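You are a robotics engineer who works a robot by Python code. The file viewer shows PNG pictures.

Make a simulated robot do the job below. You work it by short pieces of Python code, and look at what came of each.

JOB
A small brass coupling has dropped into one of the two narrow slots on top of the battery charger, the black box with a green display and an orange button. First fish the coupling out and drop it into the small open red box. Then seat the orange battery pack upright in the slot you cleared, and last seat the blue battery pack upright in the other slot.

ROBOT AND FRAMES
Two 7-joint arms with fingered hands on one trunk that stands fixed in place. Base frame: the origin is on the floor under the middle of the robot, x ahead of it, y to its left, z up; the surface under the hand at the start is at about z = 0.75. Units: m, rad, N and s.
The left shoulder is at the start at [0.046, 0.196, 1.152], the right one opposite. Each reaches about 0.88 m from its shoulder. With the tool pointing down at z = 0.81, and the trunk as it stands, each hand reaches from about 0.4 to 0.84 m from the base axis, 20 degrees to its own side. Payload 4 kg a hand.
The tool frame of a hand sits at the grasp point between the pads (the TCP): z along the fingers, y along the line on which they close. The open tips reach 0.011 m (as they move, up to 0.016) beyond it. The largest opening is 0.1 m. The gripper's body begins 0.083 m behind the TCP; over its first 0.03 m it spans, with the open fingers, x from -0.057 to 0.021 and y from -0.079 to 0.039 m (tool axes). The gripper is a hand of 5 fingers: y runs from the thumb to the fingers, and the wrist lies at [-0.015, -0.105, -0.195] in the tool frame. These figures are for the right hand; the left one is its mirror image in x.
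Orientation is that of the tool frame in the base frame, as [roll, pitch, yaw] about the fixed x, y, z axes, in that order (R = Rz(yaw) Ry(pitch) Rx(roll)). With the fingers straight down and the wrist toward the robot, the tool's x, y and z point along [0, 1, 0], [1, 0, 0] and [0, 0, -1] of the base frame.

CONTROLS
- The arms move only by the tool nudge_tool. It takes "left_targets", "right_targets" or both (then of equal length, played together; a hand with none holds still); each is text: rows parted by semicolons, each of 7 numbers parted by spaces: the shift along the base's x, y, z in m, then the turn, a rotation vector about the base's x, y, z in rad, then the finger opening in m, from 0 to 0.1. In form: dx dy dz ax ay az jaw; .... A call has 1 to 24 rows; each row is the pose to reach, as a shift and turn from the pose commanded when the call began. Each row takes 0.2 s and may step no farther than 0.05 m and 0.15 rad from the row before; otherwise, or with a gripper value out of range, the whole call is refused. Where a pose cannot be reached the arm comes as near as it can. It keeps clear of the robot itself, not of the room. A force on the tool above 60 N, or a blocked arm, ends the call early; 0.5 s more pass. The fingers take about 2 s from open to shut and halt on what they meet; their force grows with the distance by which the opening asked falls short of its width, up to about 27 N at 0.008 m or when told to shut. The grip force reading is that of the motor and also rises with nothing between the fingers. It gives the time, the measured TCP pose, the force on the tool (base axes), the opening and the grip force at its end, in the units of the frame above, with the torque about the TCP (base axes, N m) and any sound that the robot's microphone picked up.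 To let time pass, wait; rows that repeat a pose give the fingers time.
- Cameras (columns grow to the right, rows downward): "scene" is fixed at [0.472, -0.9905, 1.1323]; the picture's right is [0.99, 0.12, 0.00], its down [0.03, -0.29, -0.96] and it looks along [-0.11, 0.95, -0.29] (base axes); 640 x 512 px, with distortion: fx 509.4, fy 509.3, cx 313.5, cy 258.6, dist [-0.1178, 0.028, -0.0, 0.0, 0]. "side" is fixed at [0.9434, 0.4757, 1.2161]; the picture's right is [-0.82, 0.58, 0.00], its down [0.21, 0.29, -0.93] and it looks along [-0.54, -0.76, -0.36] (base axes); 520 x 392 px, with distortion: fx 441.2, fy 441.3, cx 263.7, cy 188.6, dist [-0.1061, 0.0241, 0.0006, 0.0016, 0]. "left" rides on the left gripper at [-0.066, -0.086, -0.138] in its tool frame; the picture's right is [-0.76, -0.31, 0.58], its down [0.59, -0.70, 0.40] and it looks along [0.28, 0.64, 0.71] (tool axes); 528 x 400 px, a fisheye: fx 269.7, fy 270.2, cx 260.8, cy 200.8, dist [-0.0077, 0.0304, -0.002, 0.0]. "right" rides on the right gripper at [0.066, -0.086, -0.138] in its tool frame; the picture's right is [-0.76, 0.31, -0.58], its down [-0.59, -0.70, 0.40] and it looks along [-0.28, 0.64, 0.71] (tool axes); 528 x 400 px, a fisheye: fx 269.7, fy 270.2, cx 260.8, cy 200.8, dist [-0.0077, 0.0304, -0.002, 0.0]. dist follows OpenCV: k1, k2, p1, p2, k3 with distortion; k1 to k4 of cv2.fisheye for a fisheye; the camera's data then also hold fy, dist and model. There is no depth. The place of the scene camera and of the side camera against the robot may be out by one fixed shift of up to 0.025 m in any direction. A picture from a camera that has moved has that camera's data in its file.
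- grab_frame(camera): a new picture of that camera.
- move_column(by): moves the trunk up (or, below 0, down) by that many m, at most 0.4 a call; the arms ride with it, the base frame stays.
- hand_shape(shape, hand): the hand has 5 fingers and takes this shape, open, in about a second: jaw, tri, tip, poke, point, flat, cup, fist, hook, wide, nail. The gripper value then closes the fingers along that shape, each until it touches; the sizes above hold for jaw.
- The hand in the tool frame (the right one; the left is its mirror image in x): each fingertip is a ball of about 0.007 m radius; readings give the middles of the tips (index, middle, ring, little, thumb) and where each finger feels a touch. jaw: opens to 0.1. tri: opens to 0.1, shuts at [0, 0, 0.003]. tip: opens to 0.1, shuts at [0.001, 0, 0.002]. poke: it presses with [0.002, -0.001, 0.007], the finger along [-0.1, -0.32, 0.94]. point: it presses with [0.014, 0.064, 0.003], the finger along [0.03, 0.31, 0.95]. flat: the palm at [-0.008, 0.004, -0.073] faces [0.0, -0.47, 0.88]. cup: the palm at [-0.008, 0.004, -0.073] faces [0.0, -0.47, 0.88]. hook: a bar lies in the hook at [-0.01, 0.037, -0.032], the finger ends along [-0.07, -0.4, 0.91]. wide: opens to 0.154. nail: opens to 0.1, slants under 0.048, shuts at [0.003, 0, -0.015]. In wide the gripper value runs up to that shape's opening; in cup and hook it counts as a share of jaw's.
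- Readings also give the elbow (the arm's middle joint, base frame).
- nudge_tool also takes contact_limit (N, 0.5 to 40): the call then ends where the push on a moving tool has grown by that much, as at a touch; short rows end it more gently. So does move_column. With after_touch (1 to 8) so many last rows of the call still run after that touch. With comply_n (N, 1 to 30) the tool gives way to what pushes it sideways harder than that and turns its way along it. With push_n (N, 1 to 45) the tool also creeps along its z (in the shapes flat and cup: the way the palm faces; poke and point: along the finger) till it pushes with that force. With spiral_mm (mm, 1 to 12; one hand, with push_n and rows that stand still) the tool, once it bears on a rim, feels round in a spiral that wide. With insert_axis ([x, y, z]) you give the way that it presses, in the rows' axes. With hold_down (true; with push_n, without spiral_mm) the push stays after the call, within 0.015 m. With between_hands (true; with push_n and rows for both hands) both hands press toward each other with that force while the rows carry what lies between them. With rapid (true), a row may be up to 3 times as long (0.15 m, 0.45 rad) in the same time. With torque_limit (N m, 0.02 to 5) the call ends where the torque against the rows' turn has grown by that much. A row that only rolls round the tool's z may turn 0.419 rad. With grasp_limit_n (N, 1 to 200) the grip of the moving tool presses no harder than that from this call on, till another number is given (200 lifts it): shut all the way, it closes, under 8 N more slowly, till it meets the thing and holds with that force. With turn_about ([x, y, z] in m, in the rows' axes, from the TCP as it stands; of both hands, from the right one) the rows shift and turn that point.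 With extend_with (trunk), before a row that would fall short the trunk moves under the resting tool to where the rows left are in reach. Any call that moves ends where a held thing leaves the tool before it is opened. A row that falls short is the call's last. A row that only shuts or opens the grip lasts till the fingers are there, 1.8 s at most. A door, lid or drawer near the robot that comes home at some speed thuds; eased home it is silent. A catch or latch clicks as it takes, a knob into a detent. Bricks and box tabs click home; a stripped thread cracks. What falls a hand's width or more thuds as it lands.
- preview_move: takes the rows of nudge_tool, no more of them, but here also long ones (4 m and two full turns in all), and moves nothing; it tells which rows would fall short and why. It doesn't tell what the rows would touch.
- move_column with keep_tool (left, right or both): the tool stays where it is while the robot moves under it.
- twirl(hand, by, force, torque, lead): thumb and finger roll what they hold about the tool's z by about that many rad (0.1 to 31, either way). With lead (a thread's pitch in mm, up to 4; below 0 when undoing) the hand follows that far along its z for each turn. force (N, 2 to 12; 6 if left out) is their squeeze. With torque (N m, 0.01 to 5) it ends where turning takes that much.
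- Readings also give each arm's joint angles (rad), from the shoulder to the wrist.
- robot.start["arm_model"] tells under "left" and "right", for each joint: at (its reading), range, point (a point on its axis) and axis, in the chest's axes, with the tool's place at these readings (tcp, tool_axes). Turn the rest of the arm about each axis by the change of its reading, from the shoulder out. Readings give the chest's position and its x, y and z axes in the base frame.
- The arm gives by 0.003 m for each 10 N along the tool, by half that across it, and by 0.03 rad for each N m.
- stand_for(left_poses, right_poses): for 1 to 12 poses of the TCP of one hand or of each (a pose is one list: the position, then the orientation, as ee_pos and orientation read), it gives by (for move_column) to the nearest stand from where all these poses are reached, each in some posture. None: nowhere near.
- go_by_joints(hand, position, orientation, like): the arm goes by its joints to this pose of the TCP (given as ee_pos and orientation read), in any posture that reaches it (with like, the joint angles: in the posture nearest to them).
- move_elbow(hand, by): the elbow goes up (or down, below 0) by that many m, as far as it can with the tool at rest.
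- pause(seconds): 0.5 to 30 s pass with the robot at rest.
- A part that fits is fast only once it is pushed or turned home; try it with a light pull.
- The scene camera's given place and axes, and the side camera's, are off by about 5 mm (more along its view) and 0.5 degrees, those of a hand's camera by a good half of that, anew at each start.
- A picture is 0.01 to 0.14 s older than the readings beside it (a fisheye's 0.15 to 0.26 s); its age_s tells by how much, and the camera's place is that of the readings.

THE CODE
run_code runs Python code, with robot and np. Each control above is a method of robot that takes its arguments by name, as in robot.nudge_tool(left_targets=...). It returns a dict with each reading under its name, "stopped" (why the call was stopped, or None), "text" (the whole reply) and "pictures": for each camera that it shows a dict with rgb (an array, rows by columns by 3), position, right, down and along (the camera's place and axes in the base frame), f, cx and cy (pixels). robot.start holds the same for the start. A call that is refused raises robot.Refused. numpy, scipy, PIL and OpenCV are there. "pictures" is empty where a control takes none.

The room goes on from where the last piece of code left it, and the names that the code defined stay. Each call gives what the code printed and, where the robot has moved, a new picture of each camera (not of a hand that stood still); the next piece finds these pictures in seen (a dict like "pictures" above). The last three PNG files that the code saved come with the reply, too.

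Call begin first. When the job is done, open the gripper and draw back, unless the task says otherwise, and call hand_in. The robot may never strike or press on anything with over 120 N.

Request:
begin()

```text
The code runs in /workdir/runs/start0.
time_s: 0.0
left_ee_pos: [0.6123, -0.0225, 1.1745]
left_orientation: [3.141, 0.001, 1.572]
left_ft_force: [0.5, 0.2, 0.0]
left_moment: [-0.02, -0.03, 0.01]
left_width: 0.0997
left_finger_force: 0.1
left_shape: jaw
left_fingertips: [[-0.0064, 0.0553, 0.0004], [0.0108, 0.0571, 0.0039], [0.0276, 0.0585, -0.0001], [0.0429, 0.0532, -0.021], [0.0002, -0.0578, 0.003]]
left_joint angles: [1.564, 0.014, -0.675, 1.37, 0.545, -2.011, 0.738]
left_elbow: [0.3889, 0.1816, 1.1423]
right_ee_pos: [0.3378, -0.4002, 1.0397]
right_orientation: [-3.141, 0.0, 1.57]
right_ft_force: [0.1, 0.1, 0.8]
right_moment: [0.04, -0.01, 0.06]
right_width: 0.0998
right_finger_force: 0.1
right_shape: jaw
right_fingertips: [[0.0061, 0.055, 0.0004], [-0.0112, 0.057, 0.0044], [-0.028, 0.0571, 0.0001], [-0.0431, 0.0532, -0.0209], [0.0003, -0.0579, 0.0025]]
right_joint angles: [-0.326, 1.124, 1.033, 2.393, 1.375, -1.681, 0.421]
right_elbow: [0.0065, -0.5197, 1.0325]
trunk travel left (down, up): [-0.35, 0.397]
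chest position: [0.0265, -0.001, 1.1541]
chest axes: [[0.9962, -0.0001, -0.0866], [0.0001, 1.0, 0.0002], [0.0866, -0.0002, 0.9962]]
at 0 s; pictures: scene, right, left, side
```

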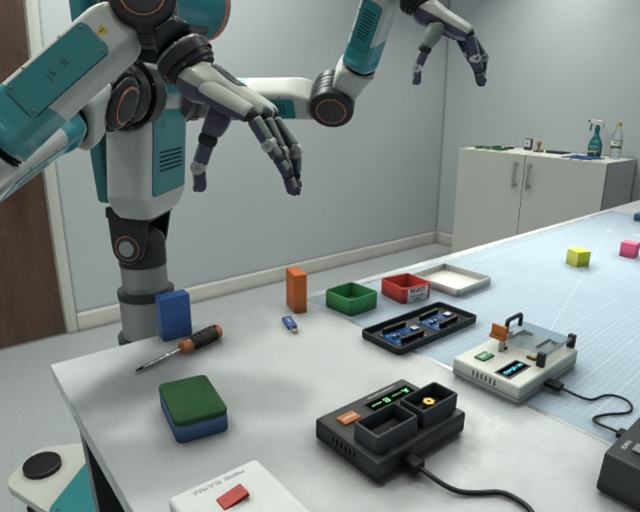

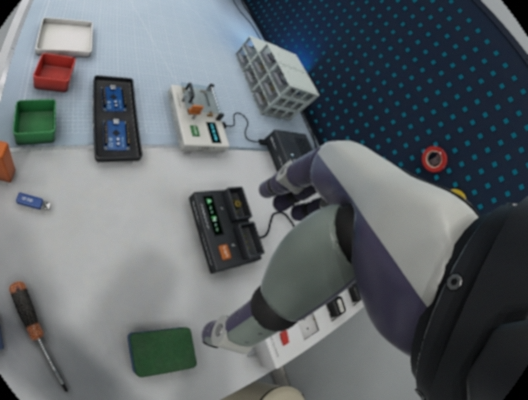

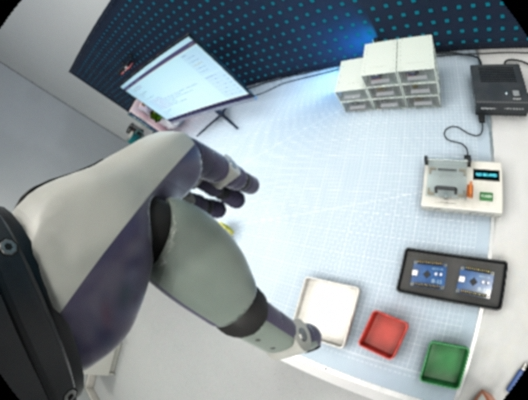

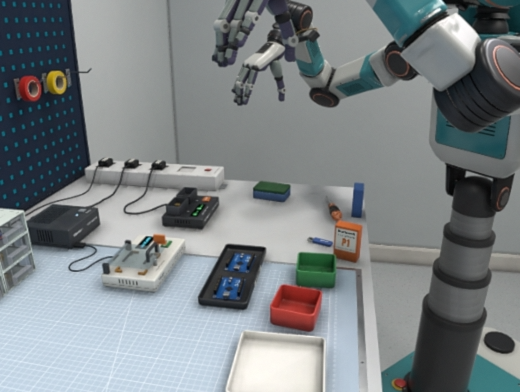

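```python
import cv2, json, os
from PIL import Image
print(os.getcwd(), os.listdir('.'))
st = robot.start
print(st.keys())
for k,p in st['pictures'].items():
    print(k, {a:(b if a!='rgb' else b.shape) for a,b in p.items()})
print(st['arm_model'])
def crop(p, box, s=4, name='crop.png'):
    im = Image.fromarray(p['rgb']).crop(box)
    im = im.resize((im.width*s, im.height*s), Image.BICUBIC)
    im.save(name)
P0 = st['pictures']
crop(P0['scene'], (300,360,490,500), 6, 'a.png')
crop(P0['scene'], (120,240,480,400), 3, 'b.png')
crop(P0['side'], (140,160,390,350), 4, 'c.png')
```

```text
/workdir/runs/start0 ['now.json', '.link', '.new', '.mark', '.shown', 'printed.txt', 'pics']
dict_keys(['stopped', 'text', 'time_s', 'left_ee_pos', 'left_orientation', 'left_ft_force', 'left_moment', 'left_width', 'left_finger_force', 'left_shape', 'left_fingertips', 'left_joint angles', 'left_elbow', 'right_ee_pos', 'right_orientation', 'right_ft_force', 'right_moment', 'right_width', 'right_finger_force', 'right_shape', 'right_fingertips', 'right_joint angles', 'right_elbow', 'trunk travel left (down, up)', 'chest position', 'chest axes', 'pictures', 'arm_model'])
scene {'position': array([ 0.472 , -0.9905,  1.1323]), 'right': array([0.9933, 0.1158, 0.    ]), 'down': array([ 0.0334, -0.2866, -0.9575]), 'along': array([-0.1108,  0.951 , -0.2886]), 'f': 509.4, 'cx': 313.5, 'cy': 258.6, 'fy': 509.3, 'dist': array([-0.1178,  0.028 , -0.    ,  0.    ,  0.    ]), 'model': 'radial', 'age_s': 0.102, 'rgb': (512, 640, 3)}
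right {'position': array([ 0.2503, -0.3332,  1.178 ]), 'right': array([ 0.3076, -0.7566,  0.577 ]), 'down': array([-0.7027, -0.5894, -0.3983]), 'along': array([ 0.6415, -0.283 , -0.713 ]), 'f': 269.7, 'cx': 260.8, 'cy': 200.8, 'fy': 270.2, 'dist': array([-0.0077,  0.0304, -0.002 ,  0.    ]), 'model': 'fisheye', 'age_s': 0.254, 'rgb': (400, 528, 3)}
left {'position': array([ 0.5254, -0.0887,  1.3142]), 'right': array([-0.3064, -0.7567, -0.5774]), 'down': array([-0.7021,  0.5894, -0.3997]), 'along': array([ 0.6428,  0.283 , -0.7119]), 'f': 269.7, 'cx': 260.8, 'cy': 200.8, 'fy': 270.2, 'dist': array([-0.0077,  0.0304, -0.002 ,  0.    ]), 'model': 'fisheye', 'age_s': 0.183, 'rgb': (400, 528, 3)}
side {'position': array([0.9434, 0.4757, 1.2161]), 'right': array([-0.8162,  0.5777,  0.    ]), 'down': array([ 0.2071,  0.2926, -0.9335]), 'along': array([-0.5393, -0.762 , -0.3585]), 'f': 441.2, 'cx': 263.7, 'cy': 188.6, 'fy': 441.3, 'dist': array([-0.1061,  0.0241,  0.0006,  0.0016,  0.    ]), 'model': 'radial', 'age_s': 0.118, 'rgb': (392, 520, 3)}
{'left': {'at': [1.56364, 0.01396, -0.67527, 1.37008, 0.54524, -2.0101, 0.73915], 'range': [[-1.15192, 2.96706], [-0.40143, 2.56563], [-2.56563, 2.56563], [0.03491, 2.51327], [-2.86234, 2.86234], [-2.00713, 2.00713], [-3.00197, 3.00197]], 'point': [[0.0195, 0.1254, 0.0002], [0.0195, 0.1964, 0.0002], [0.1225, 0.1978, -0.0005], [0.3631, 0.1822, 0.0216], [0.4145, 0.1246, 0.0941], [0.4604, -0.0068, 0.2586], [0.4971, -0.0068, 0.2177]], 'axis': [[0.0, -1.0, 0.0002], [0.0068, 0.0002, 1.0], [-0.9999, -0.014, 0.0068], [0.0067, -0.7805, -0.6251], [-0.2131, 0.6096, -0.7635], [-0.501, -0.7391, -0.4503], [-0.6686, 0.0001, 0.7437]], 'slides': [False, False, False, False, False, False, False], 'tcp': [0.582, -0.0218, 0.0734], 'tool_axes': [[0.0001, 1.0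, -0.0001], [0.9963, 0.0, 0.0864], [0.0864, -0.0001, -0.9963]]}, 'right': {'at': [-0.32655, 1.12399, 1.03411, 2.39232, 1.37602, -1.6811, 0.42132], 'range': [[-1.15192, 2.96706], [-0.40143, 2.56563], [-2.56563, 2.56563], [0.03491, 2.51327], [-2.86234, 2.86234], [-2.00713, 2.00713], [-3.00197, 3.00197]], 'point': [[0.0195, -0.125, 0.0003], [0.0195, -0.196, 0.0003], [0.0053, -0.2889, -0.0418], [-0.0057, -0.5168, -0.1228], [0.0686, -0.5025, -0.0488], [0.198, -0.4147, 0.0994], [0.2348, -0.4147, 0.0585]], 'axis': [[0.0, -1.0, 0.0002], [-0.9473, 0.0001, 0.3204], [-0.1385, -0.9019, -0.4092], [-0.6663, -0.2209, 0.7122], [0.6004, 0.4075, 0.6881], [0.3049, -0.9121, 0.2741], [0.6688, 0.0001, -0.7435]], 'slides': [False, False, False, False, False, False, False], 'tcp': [0.3196, -0.3997, -0.0857], 'tool_axes': [[-0.0009, 1.0, -0.0007], [0.9962, 0.0009, 0.0867], [0.0867, -0.0006, -0.9962]]}}
at 0 s; pictures: a.png, b.png, c.png
```

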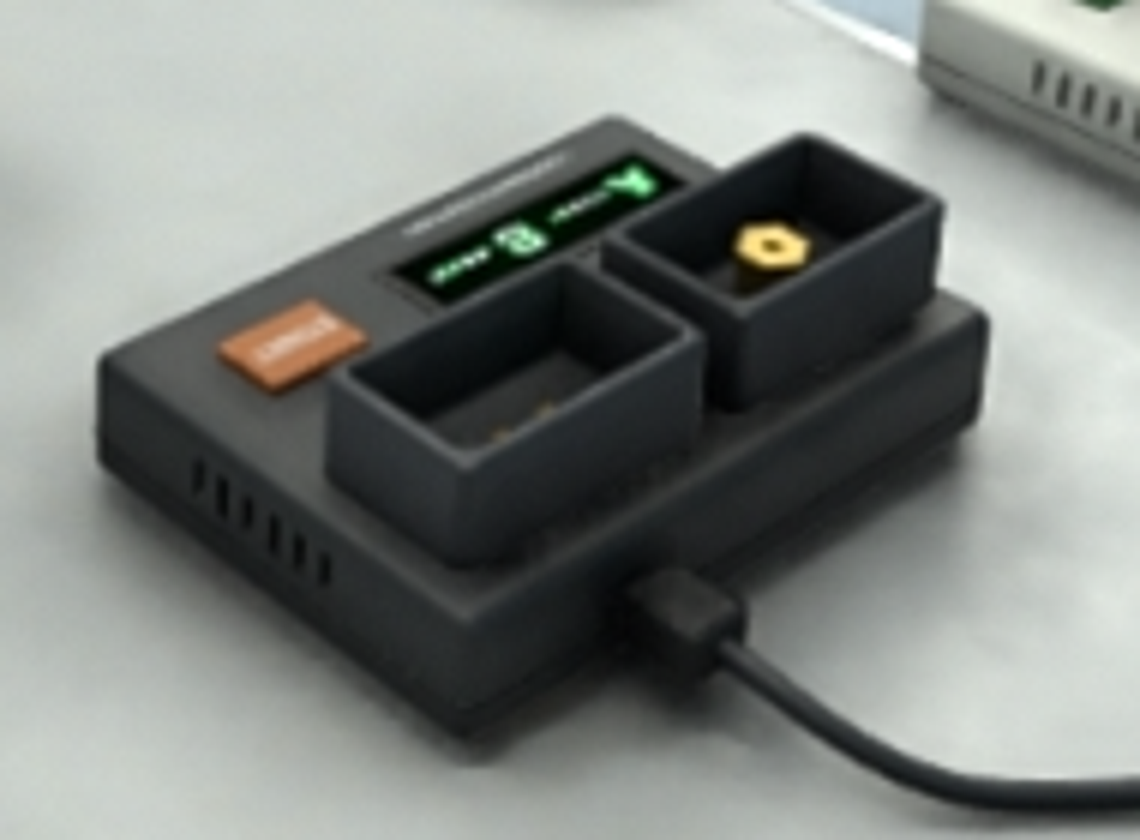

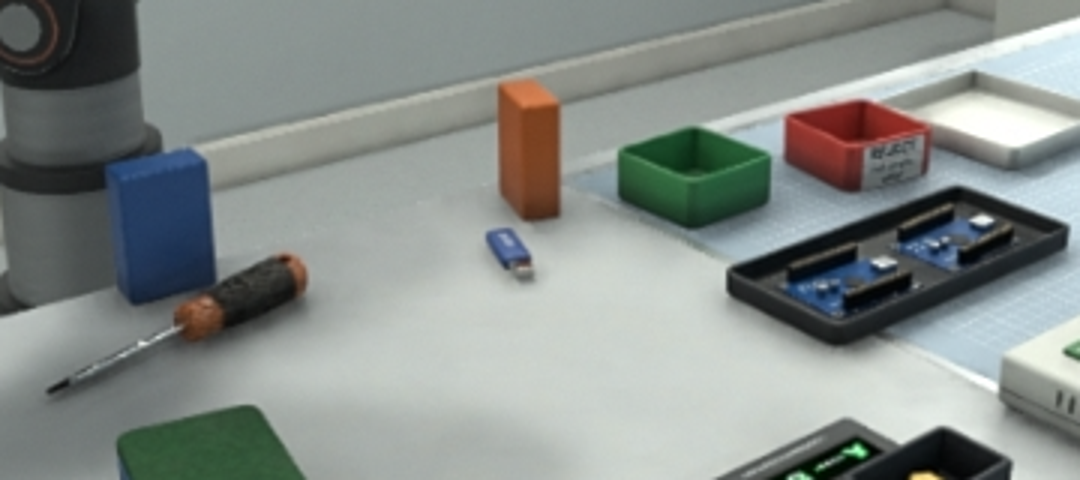

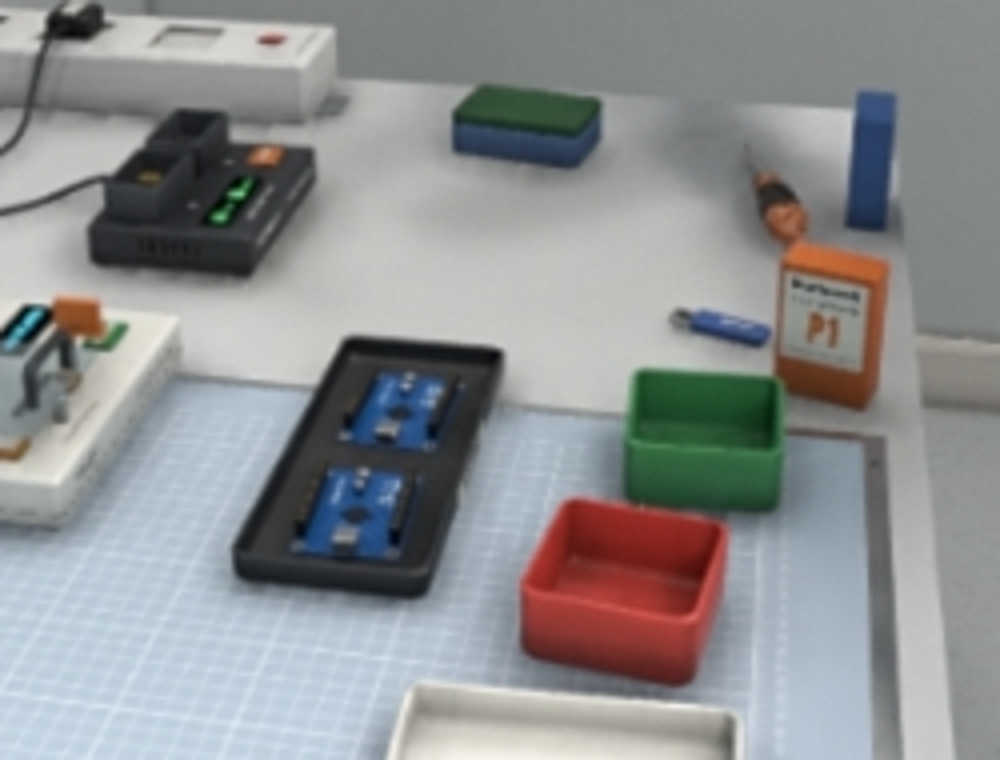

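```python
from scipy.spatial.transform import Rotation as Rot
from scipy.optimize import least_squares
np.set_printoptions(precision=4, suppress=True, linewidth=150)
def K(p): return np.array([[p['f'],0,p['cx']],[0,p['fy'],p['cy']],[0,0,1.]])
def Rc(p):
    M=np.array([p['right'],p['down'],p['along']]).T
    u,s,vt=np.linalg.svd(M); return u@vt
def ray(p,uv):
    pts=np.array(uv,float).reshape(-1,1,2)
    if p['model']=='fisheye':
        n=cv2.fisheye.undistortPoints(pts,K(p),np.array(p['dist'],float).reshape(4,1))
    else:
        n=cv2.undistortPoints(pts,K(p),np.array(p['dist'],float))
    n=n.reshape(2); d=Rc(p)@np.array([n[0],n[1],1.]); return np.array(p['position'],float), d/np.linalg.norm(d)
def proj(p,X):
    X=np.atleast_2d(np.array(X,float)); c=(X-p['position'])@Rc(p)
    if p['model']=='fisheye':
        r=np.hypot(c[:,0],c[:,1]); th=np.arctan2(r,c[:,2]); k=p['dist']
        td=th*(1+k[0]*th**2+k[1]*th**4+k[2]*th**6+k[3]*th**8)
        s=td/np.maximum(r,1e-9)
        return np.c_[p['f']*c[:,0]*s+p['cx'],p['fy']*c[:,1]*s+p['cy']]
    u,_=cv2.projectPoints(c.reshape(-1,1,3),np.zeros(3),np.zeros(3),K(p),np.array(p['dist'],float))
    return u.reshape(-1,2)
def onz(p,uv,z):
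    o,d=ray(p,uv); return o+d*(z-o[2])/d[2]
def tri(obs):
    A=np.zeros((3,3));b=np.zeros(3);rs=[]
    for p,uv in obs:
        o,d=ray(p,uv);M=np.eye(3)-np.outer(d,d);A+=M;b+=M@o;rs.append((o,M))
    X=np.linalg.solve(A,b)
    return X,np.array([np.linalg.norm(M@(X-o)) for o,M in rs])
def c2p(box,s,uv): return ((uv[0]+0.5)/s+box[0]-0.5,(uv[1]+0.5)/s+box[1]-0.5)
sc=P0['scene'];sd=P0['side'];rr=P0['right'];ll=P0['left']
A=lambda u,v:c2p((300,360),6,(u,v)); B=lambda u,v:c2p((120,240),3,(u,v)); C=lambda u,v:c2p((140,160),4,(u,v))
print('coupling',tri([(sc,A(771,245)),(sd,C(150,177))]), tri([(sc,A(771,245)),(sd,C(150,177)),(rr,(238,203))]))
print('button',tri([(sc,A(293,343)),(sd,C(265,155))]),tri([(sc,A(293,343)),(sd,C(265,155)),(rr,(225,252))]))
print('orange top',tri([(sc,B(529,93)),(sd,C(836,259))]))
print('blue top',tri([(sc,B(156,165)),(sd,C(874,107))]))
print('red rim',tri([(sc,B(858,122)),(sd,C(627,558))]),tri([(sc,B(858,122)),(sd,C(627,558)),(ll,(384,335)),(rr,(53,70))]))
print('usb',tri([(sc,B(508,245)),(sd,C(730,326))]),tri([(sc,B(508,245)),(sd,C(730,326)),(rr,(30,201))]))
for n,uv in dict(a=(605,240),b=(806,135),c=(942,200),d=(745,308),e=(330,375),f=(568,258),g=(703,328),h=(468,465)).items():
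    print(n,onz(sc,A(*uv),0.81))
crop(rr,(170,170,290,290),8,'a.png')
```

```text
coupling (array([ 0.5465, -0.4524,  0.7969]), array([0.0009, 0.0009])) (array([ 0.5494, -0.4463,  0.7976]), array([0.0044, 0.0024, 0.004 ]))
button (array([ 0.4539, -0.4753,  0.7825]), array([0.0006, 0.0006])) (array([ 0.4571, -0.4695,  0.783 ]), array([0.0051, 0.0018, 0.0049]))
orange top (array([ 0.3344, -0.0835,  0.83  ]), array([0.0025, 0.0025]))
blue top (array([ 0.1471, -0.2332,  0.8273]), array([0.0043, 0.0043]))
red rim (array([0.547 , 0.0102, 0.788 ]), array([0.0011, 0.0011])) (array([0.5468, 0.0069, 0.786 ]), array([0.0037, 0.0012, 0.0068, 0.0055]))
usb (array([ 0.3327, -0.1594,  0.7587]), array([0.0027, 0.0027])) (array([ 0.3355, -0.1583,  0.7599]), array([0.0049, 0.0019, 0.004 ]))
a [ 0.5126 -0.4751  0.81  ]
b [ 0.5553 -0.4317  0.81  ]
c [ 0.5796 -0.4546  0.81  ]
d [ 0.5375 -0.4959  0.81  ]
e [ 0.4619 -0.5246  0.81  ]
f [ 0.5053 -0.4821  0.81  ]
g [ 0.5293 -0.5032  0.81  ]
h [ 0.4864 -0.5484  0.81  ]
at 0 s; pictures: a.png
```

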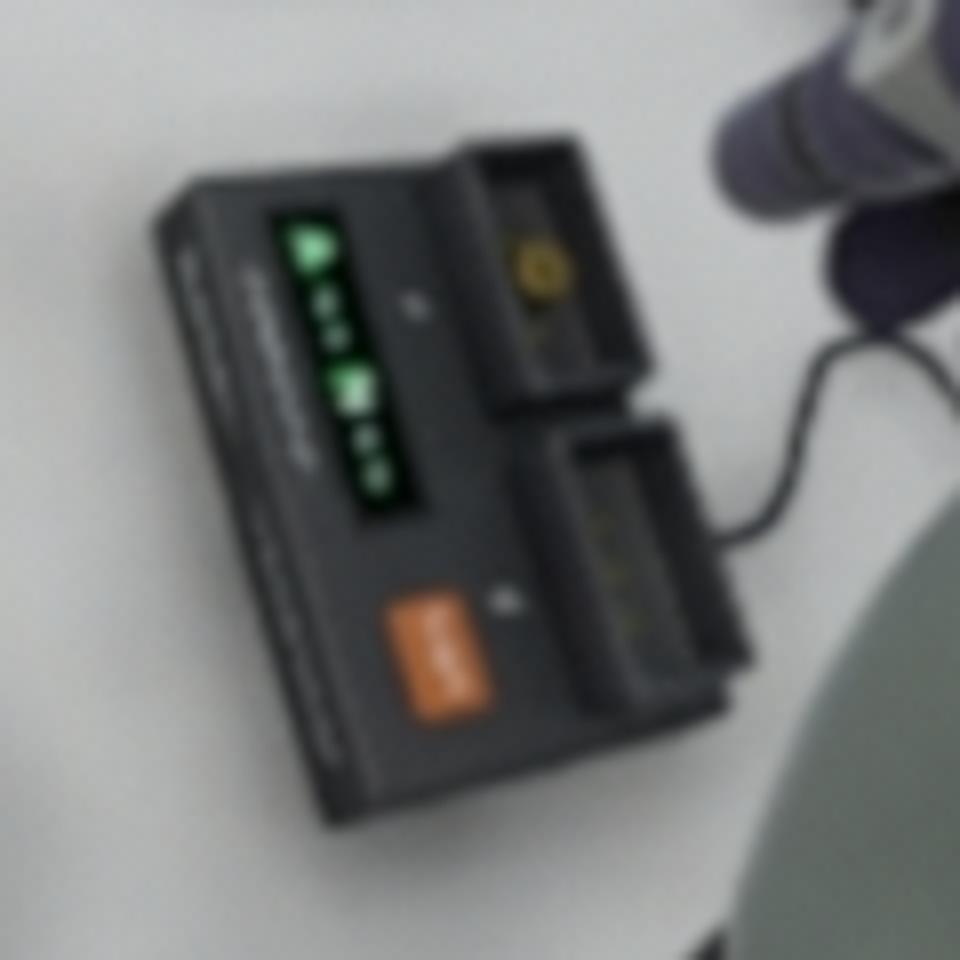

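```python
S=dict(st)
def upd(r):
    for k,v in r.items():
        if k not in('pictures',): S[k]=v
    return r
def pose(h): return np.array(S[h+'_ee_pos'],float), Rot.from_euler('xyz',S[h+'_orientation'])
def Rdown(ydeg):
    # tool pointing down, tool y (thumb->fingers) at heading ydeg
    return Rot.from_euler('xyz',[np.pi,0,np.radians(ydeg+90)])
CMD={h:list(pose(h))+[0.1] for h in('left','right')}
def mkrows(h,pos,R=None,jaw=None,step=0.04,astep=0.12,n=None,hold=0,frm=None):
    p0,R0,j0=CMD[h] if frm is None else frm
    if pos is None: pos=p0
    if R is None: R=R0
    if jaw is None: jaw=j0
    d=np.array(pos,float)-p0; rv=(R*R0.inv()).as_rotvec()
    if n is None: n=max(1,int(np.ceil(max(np.linalg.norm(d)/step,np.linalg.norm(rv)/astep))))
    rows=[np.r_[d*i/n,rv*i/n,jaw] for i in range(1,n+1)]+[np.r_[d,rv,jaw]]*hold
    return rows
def txt(rows): return '; '.join(' '.join('%.5f'%v for v in r) for r in rows)
def brief(h):
    p,R=pose(h)
    print(h,'pos',p,'rpy',np.round(np.degrees(S[h+'_orientation']),1),'F',S[h+'_ft_force'],'M',S[h+'_moment'],'w',S[h+'_width'],'grip',S[h+'_finger_force'],'stopped',S.get('stopped'))
def mv(h,pos=None,R=None,jaw=None,step=0.04,astep=0.12,n=None,hold=0,verbose=False,**kw):
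    p0,R0,j0=CMD[h]
    rows=mkrows(h,pos,R,jaw,step,astep,n,hold)
    if len(rows)>24:
        m=rows[19]; 
        r=mv(h,p0+m[:3],Rot.from_rotvec(m[3:6])*R0,m[6],n=20,**kw)
        if r['stopped']: return r
        return mv(h,p0+rows[-1][:3],Rot.from_rotvec(rows[-1][3:6])*R0,jaw,step,astep,None,hold,verbose,**kw)
    r=upd(robot.nudge_tool(**{h+'_targets':txt(rows)},**kw))
    l=rows[-1]
    if r['stopped'] or 'push_n' in kw or 'comply_n' in kw:
        CMD[h]=list(pose(h))+[l[6]]
    else:
        CMD[h]=[p0+l[:3],Rot.from_rotvec(l[3:6])*R0,l[6]]
    if verbose: print(r['text'])
    else:
        brief(h)
    return r
def sync(h): CMD[h]=list(pose(h))+[CMD[h][2]]
def prev(h,pos,R=None,jaw=None):
    r=robot.preview_move(**{h+'_targets':txt(mkrows(h,pos,R,jaw,n=8))}); print(r['text'])
prev('right',[0.547,-0.45,0.92],Rdown(45))
prev('right',[0.547,-0.45,0.79],Rdown(45))
prev('right',[0.547,0.01,0.83],Rdown(45))
prev('right',[0.334,-0.083,0.81],Rdown(135))
prev('right',[0.334,-0.083,0.81],Rdown(45))
prev('right',[0.147,-0.233,0.81],Rdown(45))
prev('right',[0.147,-0.233,0.81],Rdown(-45))
prev('right',[0.147,-0.233,0.81],Rdown(135))
r=upd(robot.hand_shape(shape='tip',hand='right')); print(r['text'])
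```

```text
every row is in reach
right fingertips at the last pose, as now bent (base frame): [[0.581, -0.406, 0.92], [0.595, -0.417, 0.916], [0.607, -0.429, 0.92], [0.614, -0.442, 0.941], [0.506, -0.491, 0.917]]
every row is in reach
right fingertips at the last pose, as now bent (base frame): [[0.581, -0.406, 0.79], [0.595, -0.417, 0.786], [0.607, -0.429, 0.79], [0.614, -0.442, 0.811], [0.506, -0.491, 0.787]]
every row is in reach
right fingertips at the last pose, as now bent (base frame): [[0.581, 0.054, 0.83], [0.595, 0.043, 0.826], [0.607, 0.031, 0.83], [0.614, 0.018, 0.851], [0.506, -0.031, 0.827]]
every row is in reach
right fingertips at the last pose, as now bent (base frame): [[0.29, -0.048, 0.81], [0.301, -0.035, 0.806], [0.313, -0.023, 0.81], [0.326, -0.015, 0.831], [0.375, -0.124, 0.807]]
right hand would fall short: row 2, 3, 4, 5, 6, 7, 8 (row 2: joint 4 at its end (1 is at the shoulder); short by 0.03 m and 0.052 rad; another posture of the arm reaches the last pose; with extend_with the robot looks for a place from which the rows are in reach)
right fingertips at the last pose, as now bent (base frame): [[0.368, -0.039, 0.81], [0.382, -0.05, 0.806], [0.394, -0.062, 0.81], [0.401, -0.075, 0.831], [0.293, -0.124, 0.807]]
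right hand would fall short: row 2, 3, 4, 5, 6, 7, 8 (row 2: joint 4 at its end (1 is at the shoulder); short by 0.031 m and 0.07 rad; the last pose is in reach with the trunk moved by 0.1 m; with extend_with the robot looks for a place from which the rows are in reach)
right fingertips at the last pose, as now bent (base frame): [[0.181, -0.189, 0.81], [0.195, -0.2, 0.806], [0.207, -0.212, 0.81], [0.214, -0.225, 0.831], [0.106, -0.274, 0.807]]
right hand would fall short: row 1, 2, 3, 4, 5, 6, 7, 8 (row 1: joint 4 at its end (1 is at the shoulder); short by 0.009 m and 0.017 rad; the last pose is in reach with the trunk moved by 0.15 m; with extend_with the robot looks for a place from which the rows are in reach)
right fingertips at the last pose, as now bent (base frame): [[0.19, -0.267, 0.81], [0.179, -0.281, 0.806], [0.167, -0.293, 0.81], [0.154, -0.301, 0.831], [0.105, -0.192, 0.807]]
right hand would fall short: row 8 (row 8: joint 4 at its end (1 is at the shoulder); short by 0.036 m and 0.244 rad; the last pose is in reach with the trunk moved by 0.05 m; with extend_with the robot looks for a place from which the rows are in reach)
right fingertips at the last pose, as now bent (base frame): [[0.103, -0.198, 0.81], [0.114, -0.185, 0.806], [0.126, -0.173, 0.81], [0.139, -0.165, 0.831], [0.188, -0.274, 0.807]]
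time_s: 0.9
left_ee_pos: [0.6123, -0.0225, 1.1745]
left_orientation: [3.141, 0.001, 1.572]
left_ft_force: [0.1, 0.0, 0.5]
left_moment: [-0.03, 0.01, 0.01]
left_width: 0.0997
left_finger_force: 0.1
left_shape: jaw
left_fingertips: [[-0.0064, 0.0553, 0.0004], [0.0108, 0.0571, 0.0039], [0.0276, 0.0585, -0.0001], [0.0429, 0.0532, -0.021], [0.0002, -0.0578, 0.003]]
left_joint angles: [1.564, 0.014, -0.675, 1.37, 0.545, -2.011, 0.738]
left_elbow: [0.3889, 0.1816, 1.1423]
right_ee_pos: [0.3378, -0.4002, 1.0397]
right_orientation: [-3.141, 0.0, 1.57]
right_ft_force: [-0.6, -0.2, 0.4]
right_moment: [0.0, -0.04, -0.01]
right_width: 0.0999
right_finger_force: 0.1
right_shape: tip
right_fingertips: [[0.0011, 0.0549, -0.0004], [-0.0091, -0.0109, -0.0298], [-0.024, -0.0169, -0.0354], [-0.0353, -0.0146, -0.0409], [0.0003, -0.0579, 0.0025]]
right_joint angles: [-0.326, 1.124, 1.035, 2.393, 1.375, -1.681, 0.422]
right_elbow: [0.0065, -0.5197, 1.0325]
trunk travel left (down, up): [-0.35, 0.397]
chest position: [0.0265, -0.001, 1.1541]
chest axes: [[0.9962, -0.0001, -0.0866], [0.0001, 1.0, 0.0002], [0.0866, -0.0002, 0.9962]]
at 1 s; pictures: scene, side
```

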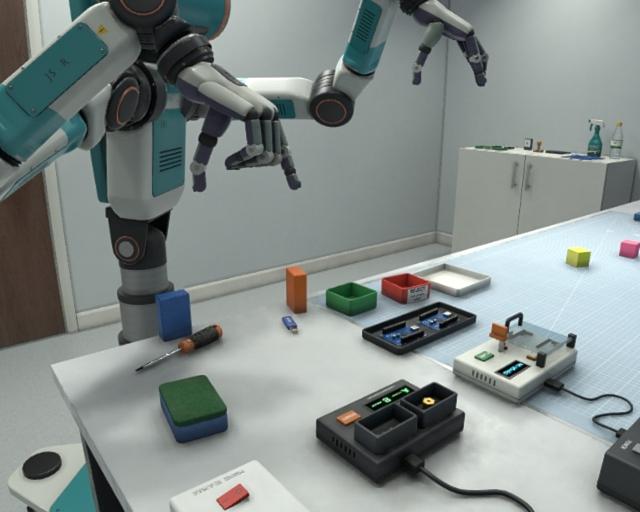

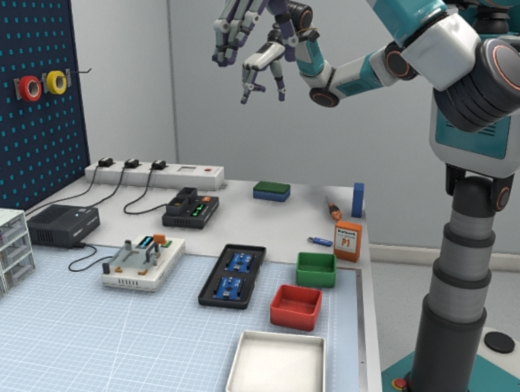

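```python
V={}
def grab(name,cam='right'):
    r=robot.grab_frame(camera=cam); p=r['pictures'][cam]; V[name]=p
    p['tool']=pose(cam) if cam in('left','right') else None
    return p
def cropat(p,X,half=60,s=6,name='a.png'):
    u=proj(p,X)[0]; box=(int(round(u[0]))-half,int(round(u[1]))-half,int(round(u[0]))+half,int(round(u[1]))+half)
    crop(p,box,s,name); print(name,'box',box,'s',s); return box
mv('right',[0.50,-0.44,0.96],Rdown(45),jaw=0.1)
robot.pause(seconds=0.5)
p=grab('v1'); cropat(p,[0.52,-0.47,0.8],70,6,'a.png')
mv('right',[0.547,-0.45,0.88],Rdown(45),jaw=0.03)
upd(robot.pause(seconds=1.5)); print(S['text'])
p=grab('v2'); cropat(p,[0.52,-0.47,0.8],90,5,'b.png')
```

```text
right pos [ 0.4988 -0.44    0.9587] rpy [-179.8   -0.1  135. ] F [-0.2, 0.2, -0.3] M [-0.04, 0.0, 0.02] w 0.0999 grip 0.0 stopped None
a.png box (132, 239, 272, 379) s 6
right pos [ 0.5481 -0.4487  0.8795] rpy [-179.9   -0.1  135. ] F [0.7, 1.3, -0.5] M [-0.01, -0.02, 0.0] w 0.0476 grip 0.1 stopped None
time_s: 6.2
left_ee_pos: [0.6124, -0.0229, 1.1743]
left_orientation: [-3.14, 0.001, 1.572]
left_ft_force: [-0.4, -0.2, -0.4]
left_mean force: [-0.06, 0.24, 0.22]
left_moment: [-0.04, 0.02, 0.04]
left_width: 0.0997
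left_finger_force: 0.0
left_shape: jaw
left_fingertips: [[-0.0064, 0.0553, 0.0004], [0.0108, 0.0571, 0.0039], [0.0276, 0.0585, -0.0001], [0.0429, 0.0532, -0.021], [0.0002, -0.0578, 0.003]]
left_joint angles: [1.562, 0.014, -0.675, 1.37, 0.545, -2.009, 0.74]
left_elbow: [0.3889, 0.1816, 1.1423]
right_ee_pos: [0.5479, -0.4489, 0.8791]
right_orientation: [-3.14, 0.001, 2.357]
right_ft_force: [0.4, 0.5, 0.6]
right_mean force: [-0.17, 0.03, -0.04]
right_moment: [0.0, -0.01, -0.01]
right_width: 0.0335
right_finger_force: 0.1
right_shape: tip
right_fingertips: [[-0.0004, 0.0221, 0.0048], [-0.0092, -0.0119, -0.0318], [-0.0221, -0.0157, -0.0407], [-0.0329, -0.0157, -0.0492], [0.0002, -0.0234, 0.0027]]
right_joint angles: [-1.009, 1.977, 0.62, 1.321, 2.564, -0.768, -1.192]
right_elbow: [0.1922, -0.5022, 1.1982]
trunk travel left (down, up): [-0.35, 0.397]
chest position: [0.0265, -0.001, 1.1545]
chest axes: [[0.9963, -0.0001, -0.0864], [0.0001, 1.0, 0.0002], [0.0864, -0.0002, 0.9963]]
b.png box (96, 215, 276, 395) s 5
at 6 s; pictures: scene, right, side, a.png, b.png
```

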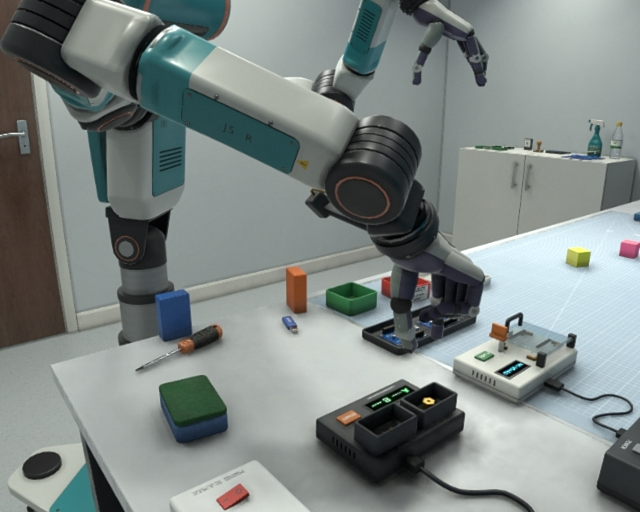

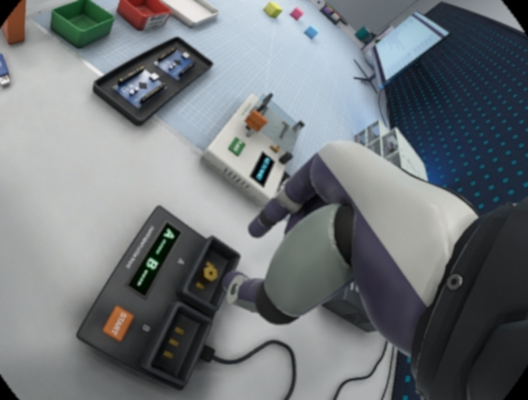

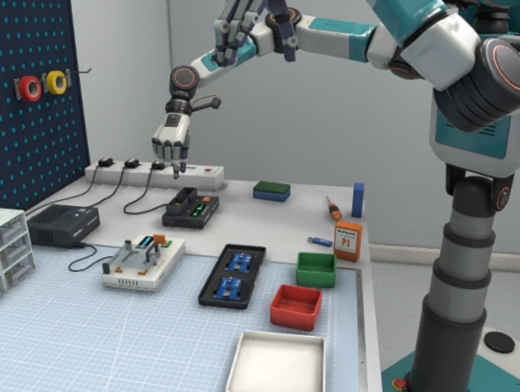

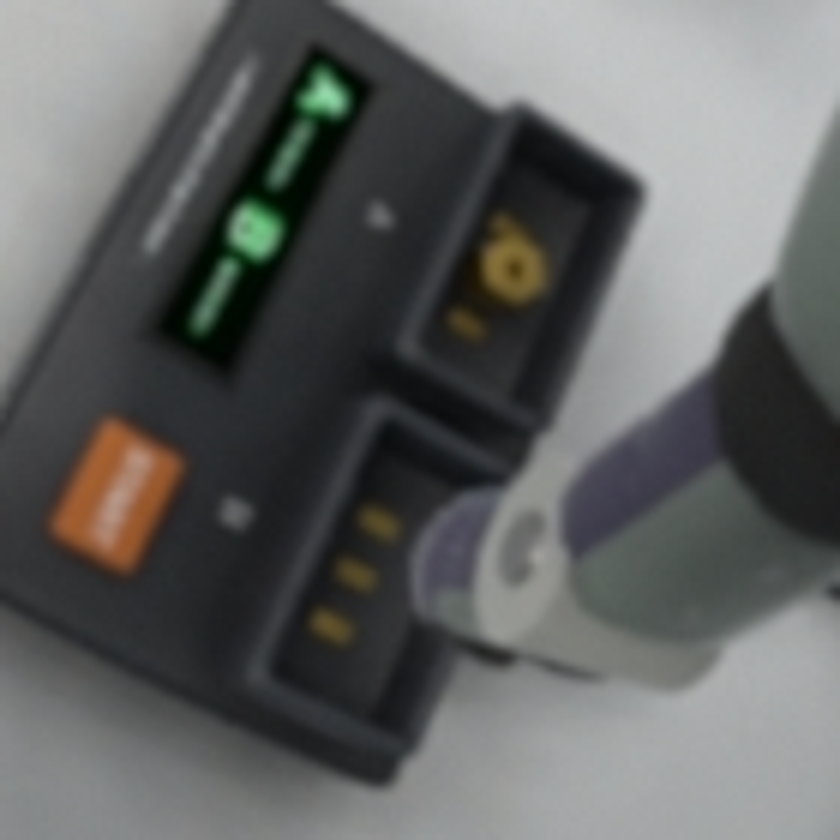

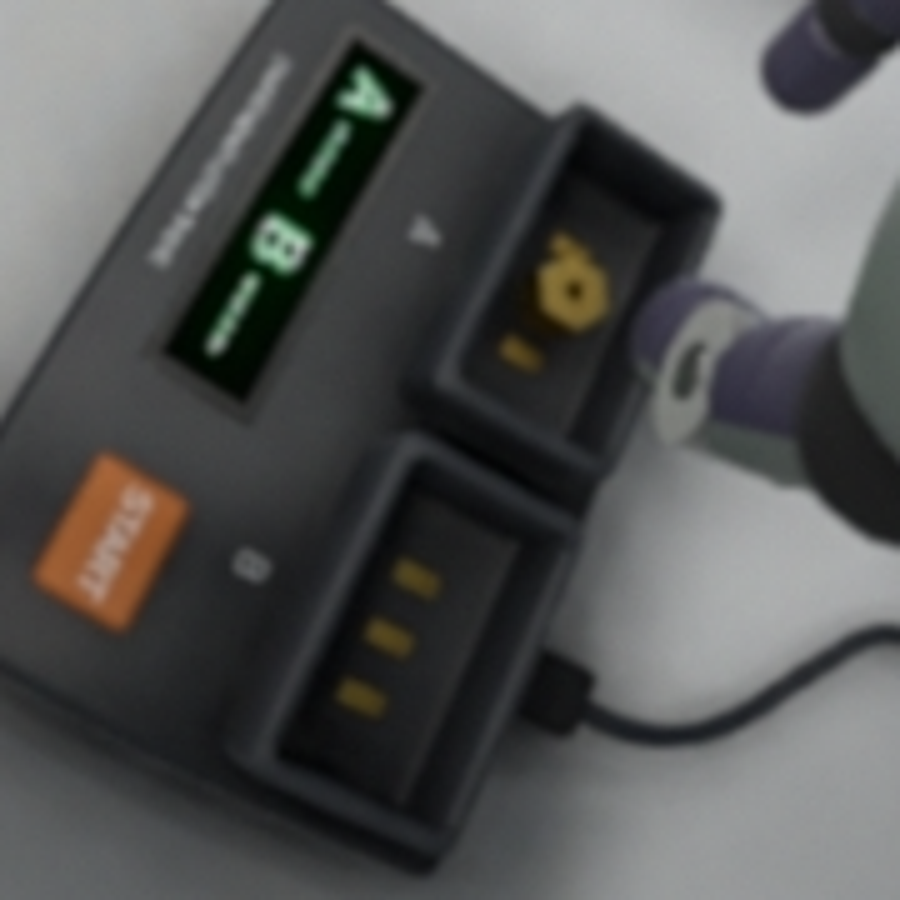

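```python
def grabavg(name,cam='right',n=3):
    upd(robot.pause(seconds=0.6))
    ps=[robot.grab_frame(camera=cam)['pictures'][cam] for i in range(n)]
    p=dict(ps[-1]); p['rgb']=np.mean([q['rgb'].astype(float) for q in ps],0).round().astype(np.uint8)
    p['tool']=pose(cam) if cam in('left','right') else None
    p['tips']=np.array(S[cam+'_fingertips']) if cam in('left','right') else None
    V[name]=p; return p
grabavg('v2'); grabavg('s2','scene'); grabavg('d2','side')
views=[('v3',[0.585,-0.47,0.86],45),('v4',[0.54,-0.40,0.87],90),('v5',[0.47,-0.40,0.87],130),('v6',[0.58,-0.50,0.87],5)]
for n,pos,y in views:
    prev('right',pos,Rdown(y))
```

```text
every row is in reach
right fingertips at the last pose, as now bent (base frame): [[0.6, -0.454, 0.856], [0.582, -0.485, 0.892], [0.589, -0.497, 0.901], [0.597, -0.504, 0.909], [0.568, -0.486, 0.857]]
every row is in reach
right fingertips at the last pose, as now bent (base frame): [[0.539, -0.378, 0.866], [0.549, -0.412, 0.902], [0.563, -0.416, 0.911], [0.573, -0.416, 0.919], [0.54, -0.423, 0.867]]
every row is in reach
right fingertips at the last pose, as now bent (base frame): [[0.455, -0.383, 0.866], [0.484, -0.403, 0.902], [0.497, -0.397, 0.911], [0.505, -0.391, 0.919], [0.484, -0.417, 0.867]]
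every row is in reach
right fingertips at the last pose, as now bent (base frame): [[0.601, -0.498, 0.866], [0.568, -0.51, 0.902], [0.566, -0.524, 0.911], [0.566, -0.534, 0.919], [0.557, -0.502, 0.867]]
at 8 s; pictures: scene, side
```

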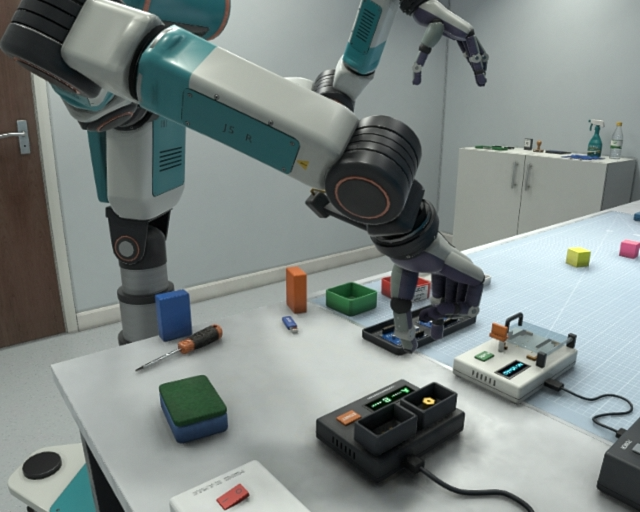

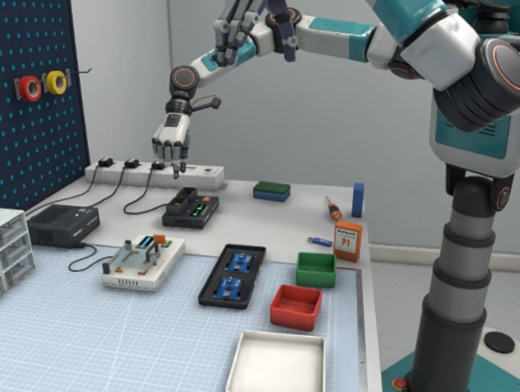

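```python
print('pegboard foot', onz(sd,(84,178),0.75), onz(sd,(20,210),0.75), onz(ll,(440,54),0.75),onz(ll,(250,95),0.75))
mv('right',[0.595,-0.44,0.865],Rdown(45)); print(S['right_elbow'])
p=grabavg('v3'); cropat(p,[0.52,-0.47,0.8],100,4,'a.png')
mv('right',[0.53,-0.40,0.87],Rdown(90)); print(S['right_elbow'],S['right_joint angles'])
p=grabavg('v4'); cropat(p,[0.52,-0.47,0.8],100,4,'b.png')
```

```text
pegboard foot [ 0.6582 -0.9262  0.75  ] [ 0.8724 -0.7645  0.75  ] [ 1.0569 -0.5779  0.75  ] [ 1.5473 -0.0116  0.75  ]
right pos [ 0.597  -0.44    0.8659] rpy [-179.9    0.1  135. ] F [-0.5, -0.5, -0.1] M [-0.03, -0.01, 0.0] w 0.0337 grip 0.1 stopped None
[0.2492, -0.4719, 1.1968]
a.png box (37, 235, 237, 435) s 4
right pos [ 0.5309 -0.3991  0.8706] rpy [ 179.9   -0.1 -179.9] F [0.8, -0.2, 0.6] M [0.0, 0.01, 0.01] w 0.0337 grip 0.0 stopped None
[0.2604, -0.4618, 1.2019] [-1.178, 2.211, 0.628, 1.094, 2.8, -1.223, -1.929]
b.png box (64, 240, 264, 440) s 4
at 13 s; pictures: scene, right, side, a.png, b.png
```

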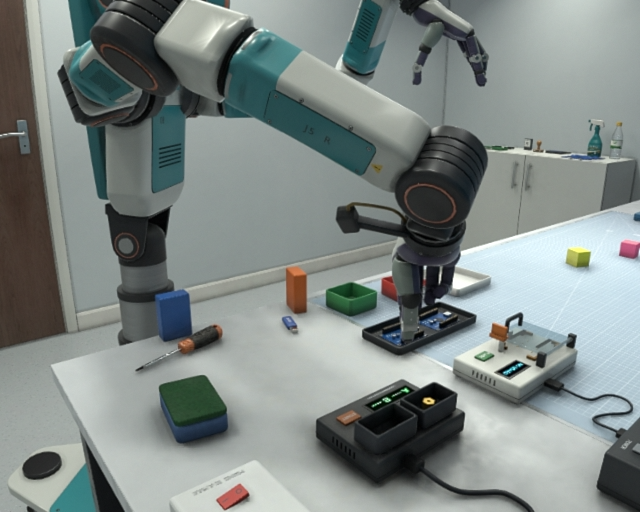

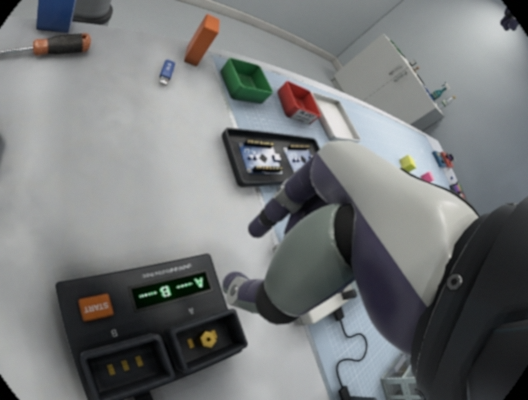

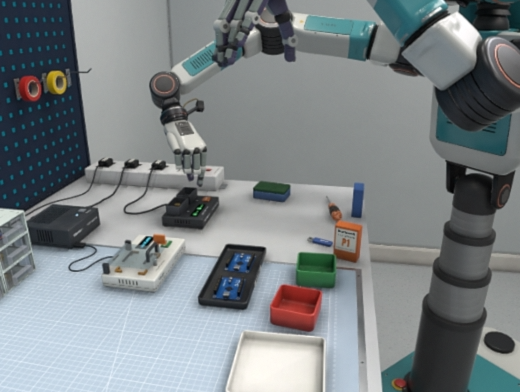

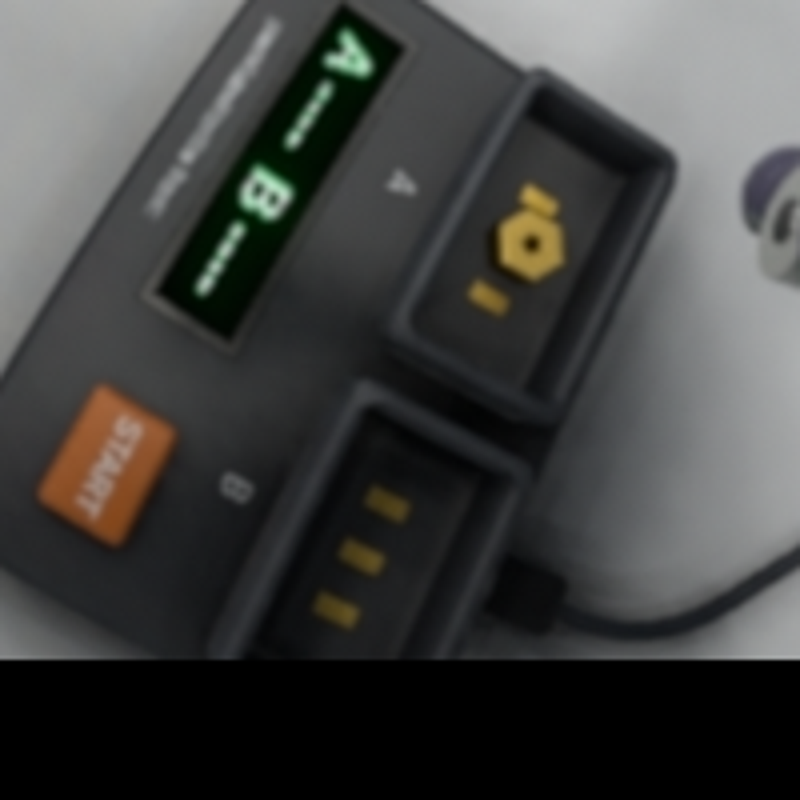

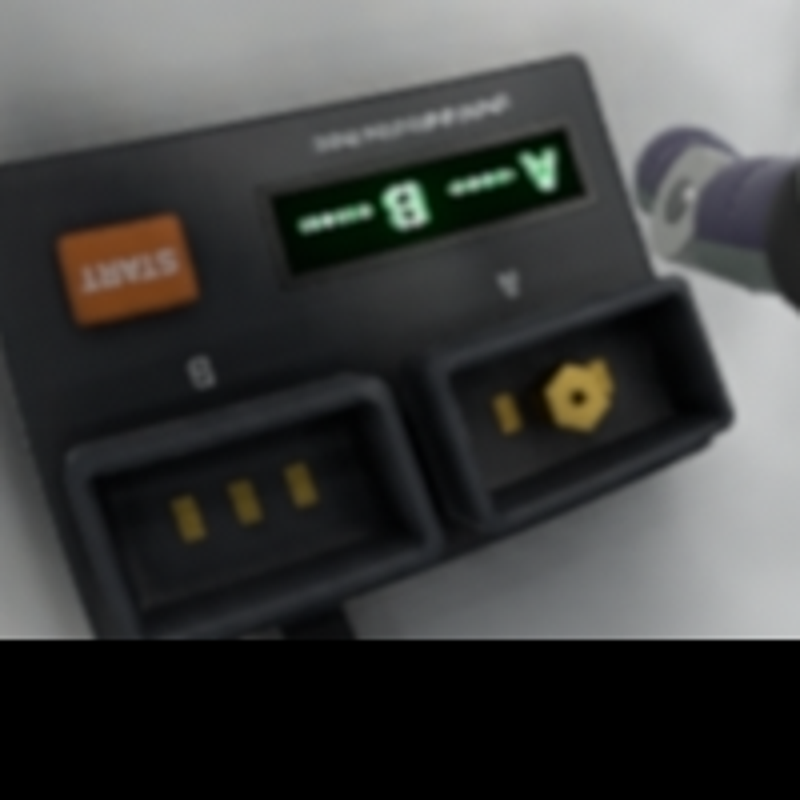

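```python
mv('right',[0.48,-0.43,0.87],Rdown(80))
p=grabavg('v5'); cropat(p,[0.52,-0.47,0.8],100,4,'a.png')
mv('right',[0.60,-0.51,0.87],Rdown(5)); print(S['right_elbow'],S['right_joint angles'])
p=grabavg('v6'); cropat(p,[0.52,-0.47,0.8],100,4,'b.png')
mv('right',[0.53,-0.54,0.87],Rdown(-15)); print(S['right_elbow'],S['right_joint angles'])
p=grabavg('v7'); cropat(p,[0.52,-0.47,0.8],100,4,'c.png')
```

```text
right pos [ 0.4814 -0.4305  0.8703] rpy [-179.9    0.2  170. ] F [0.4, 0.8, 0.1] M [-0.03, 0.0, -0.02] w 0.0337 grip 0.0 stopped None
a.png box (142, 230, 342, 430) s 4
right pos [ 0.5996 -0.5109  0.8695] rpy [179.7  -0.1  95. ] F [-0.2, -0.4, 0.3] M [-0.01, 0.02, 0.03] w 0.0337 grip 0.1 stopped None
[0.2258, -0.4802, 1.2317] [-0.97, 2.142, 0.339, 1.251, 2.536, -0.354, -0.503]
b.png box (18, 221, 218, 421) s 4
right pos [ 0.5282 -0.5412  0.8691] rpy [179.9   0.1  74.9] F [0.3, -0.2, -0.7] M [-0.02, 0.0, 0.0] w 0.0337 grip 0.0 stopped None
[0.2185, -0.4524, 1.3031] [-0.66, 2.32, -0.248, 1.578, 2.498, -0.007, 0.016]
c.png box (30, 156, 230, 356) s 4
at 20 s; pictures: scene, right, side, a.png, b.png, c.png
```

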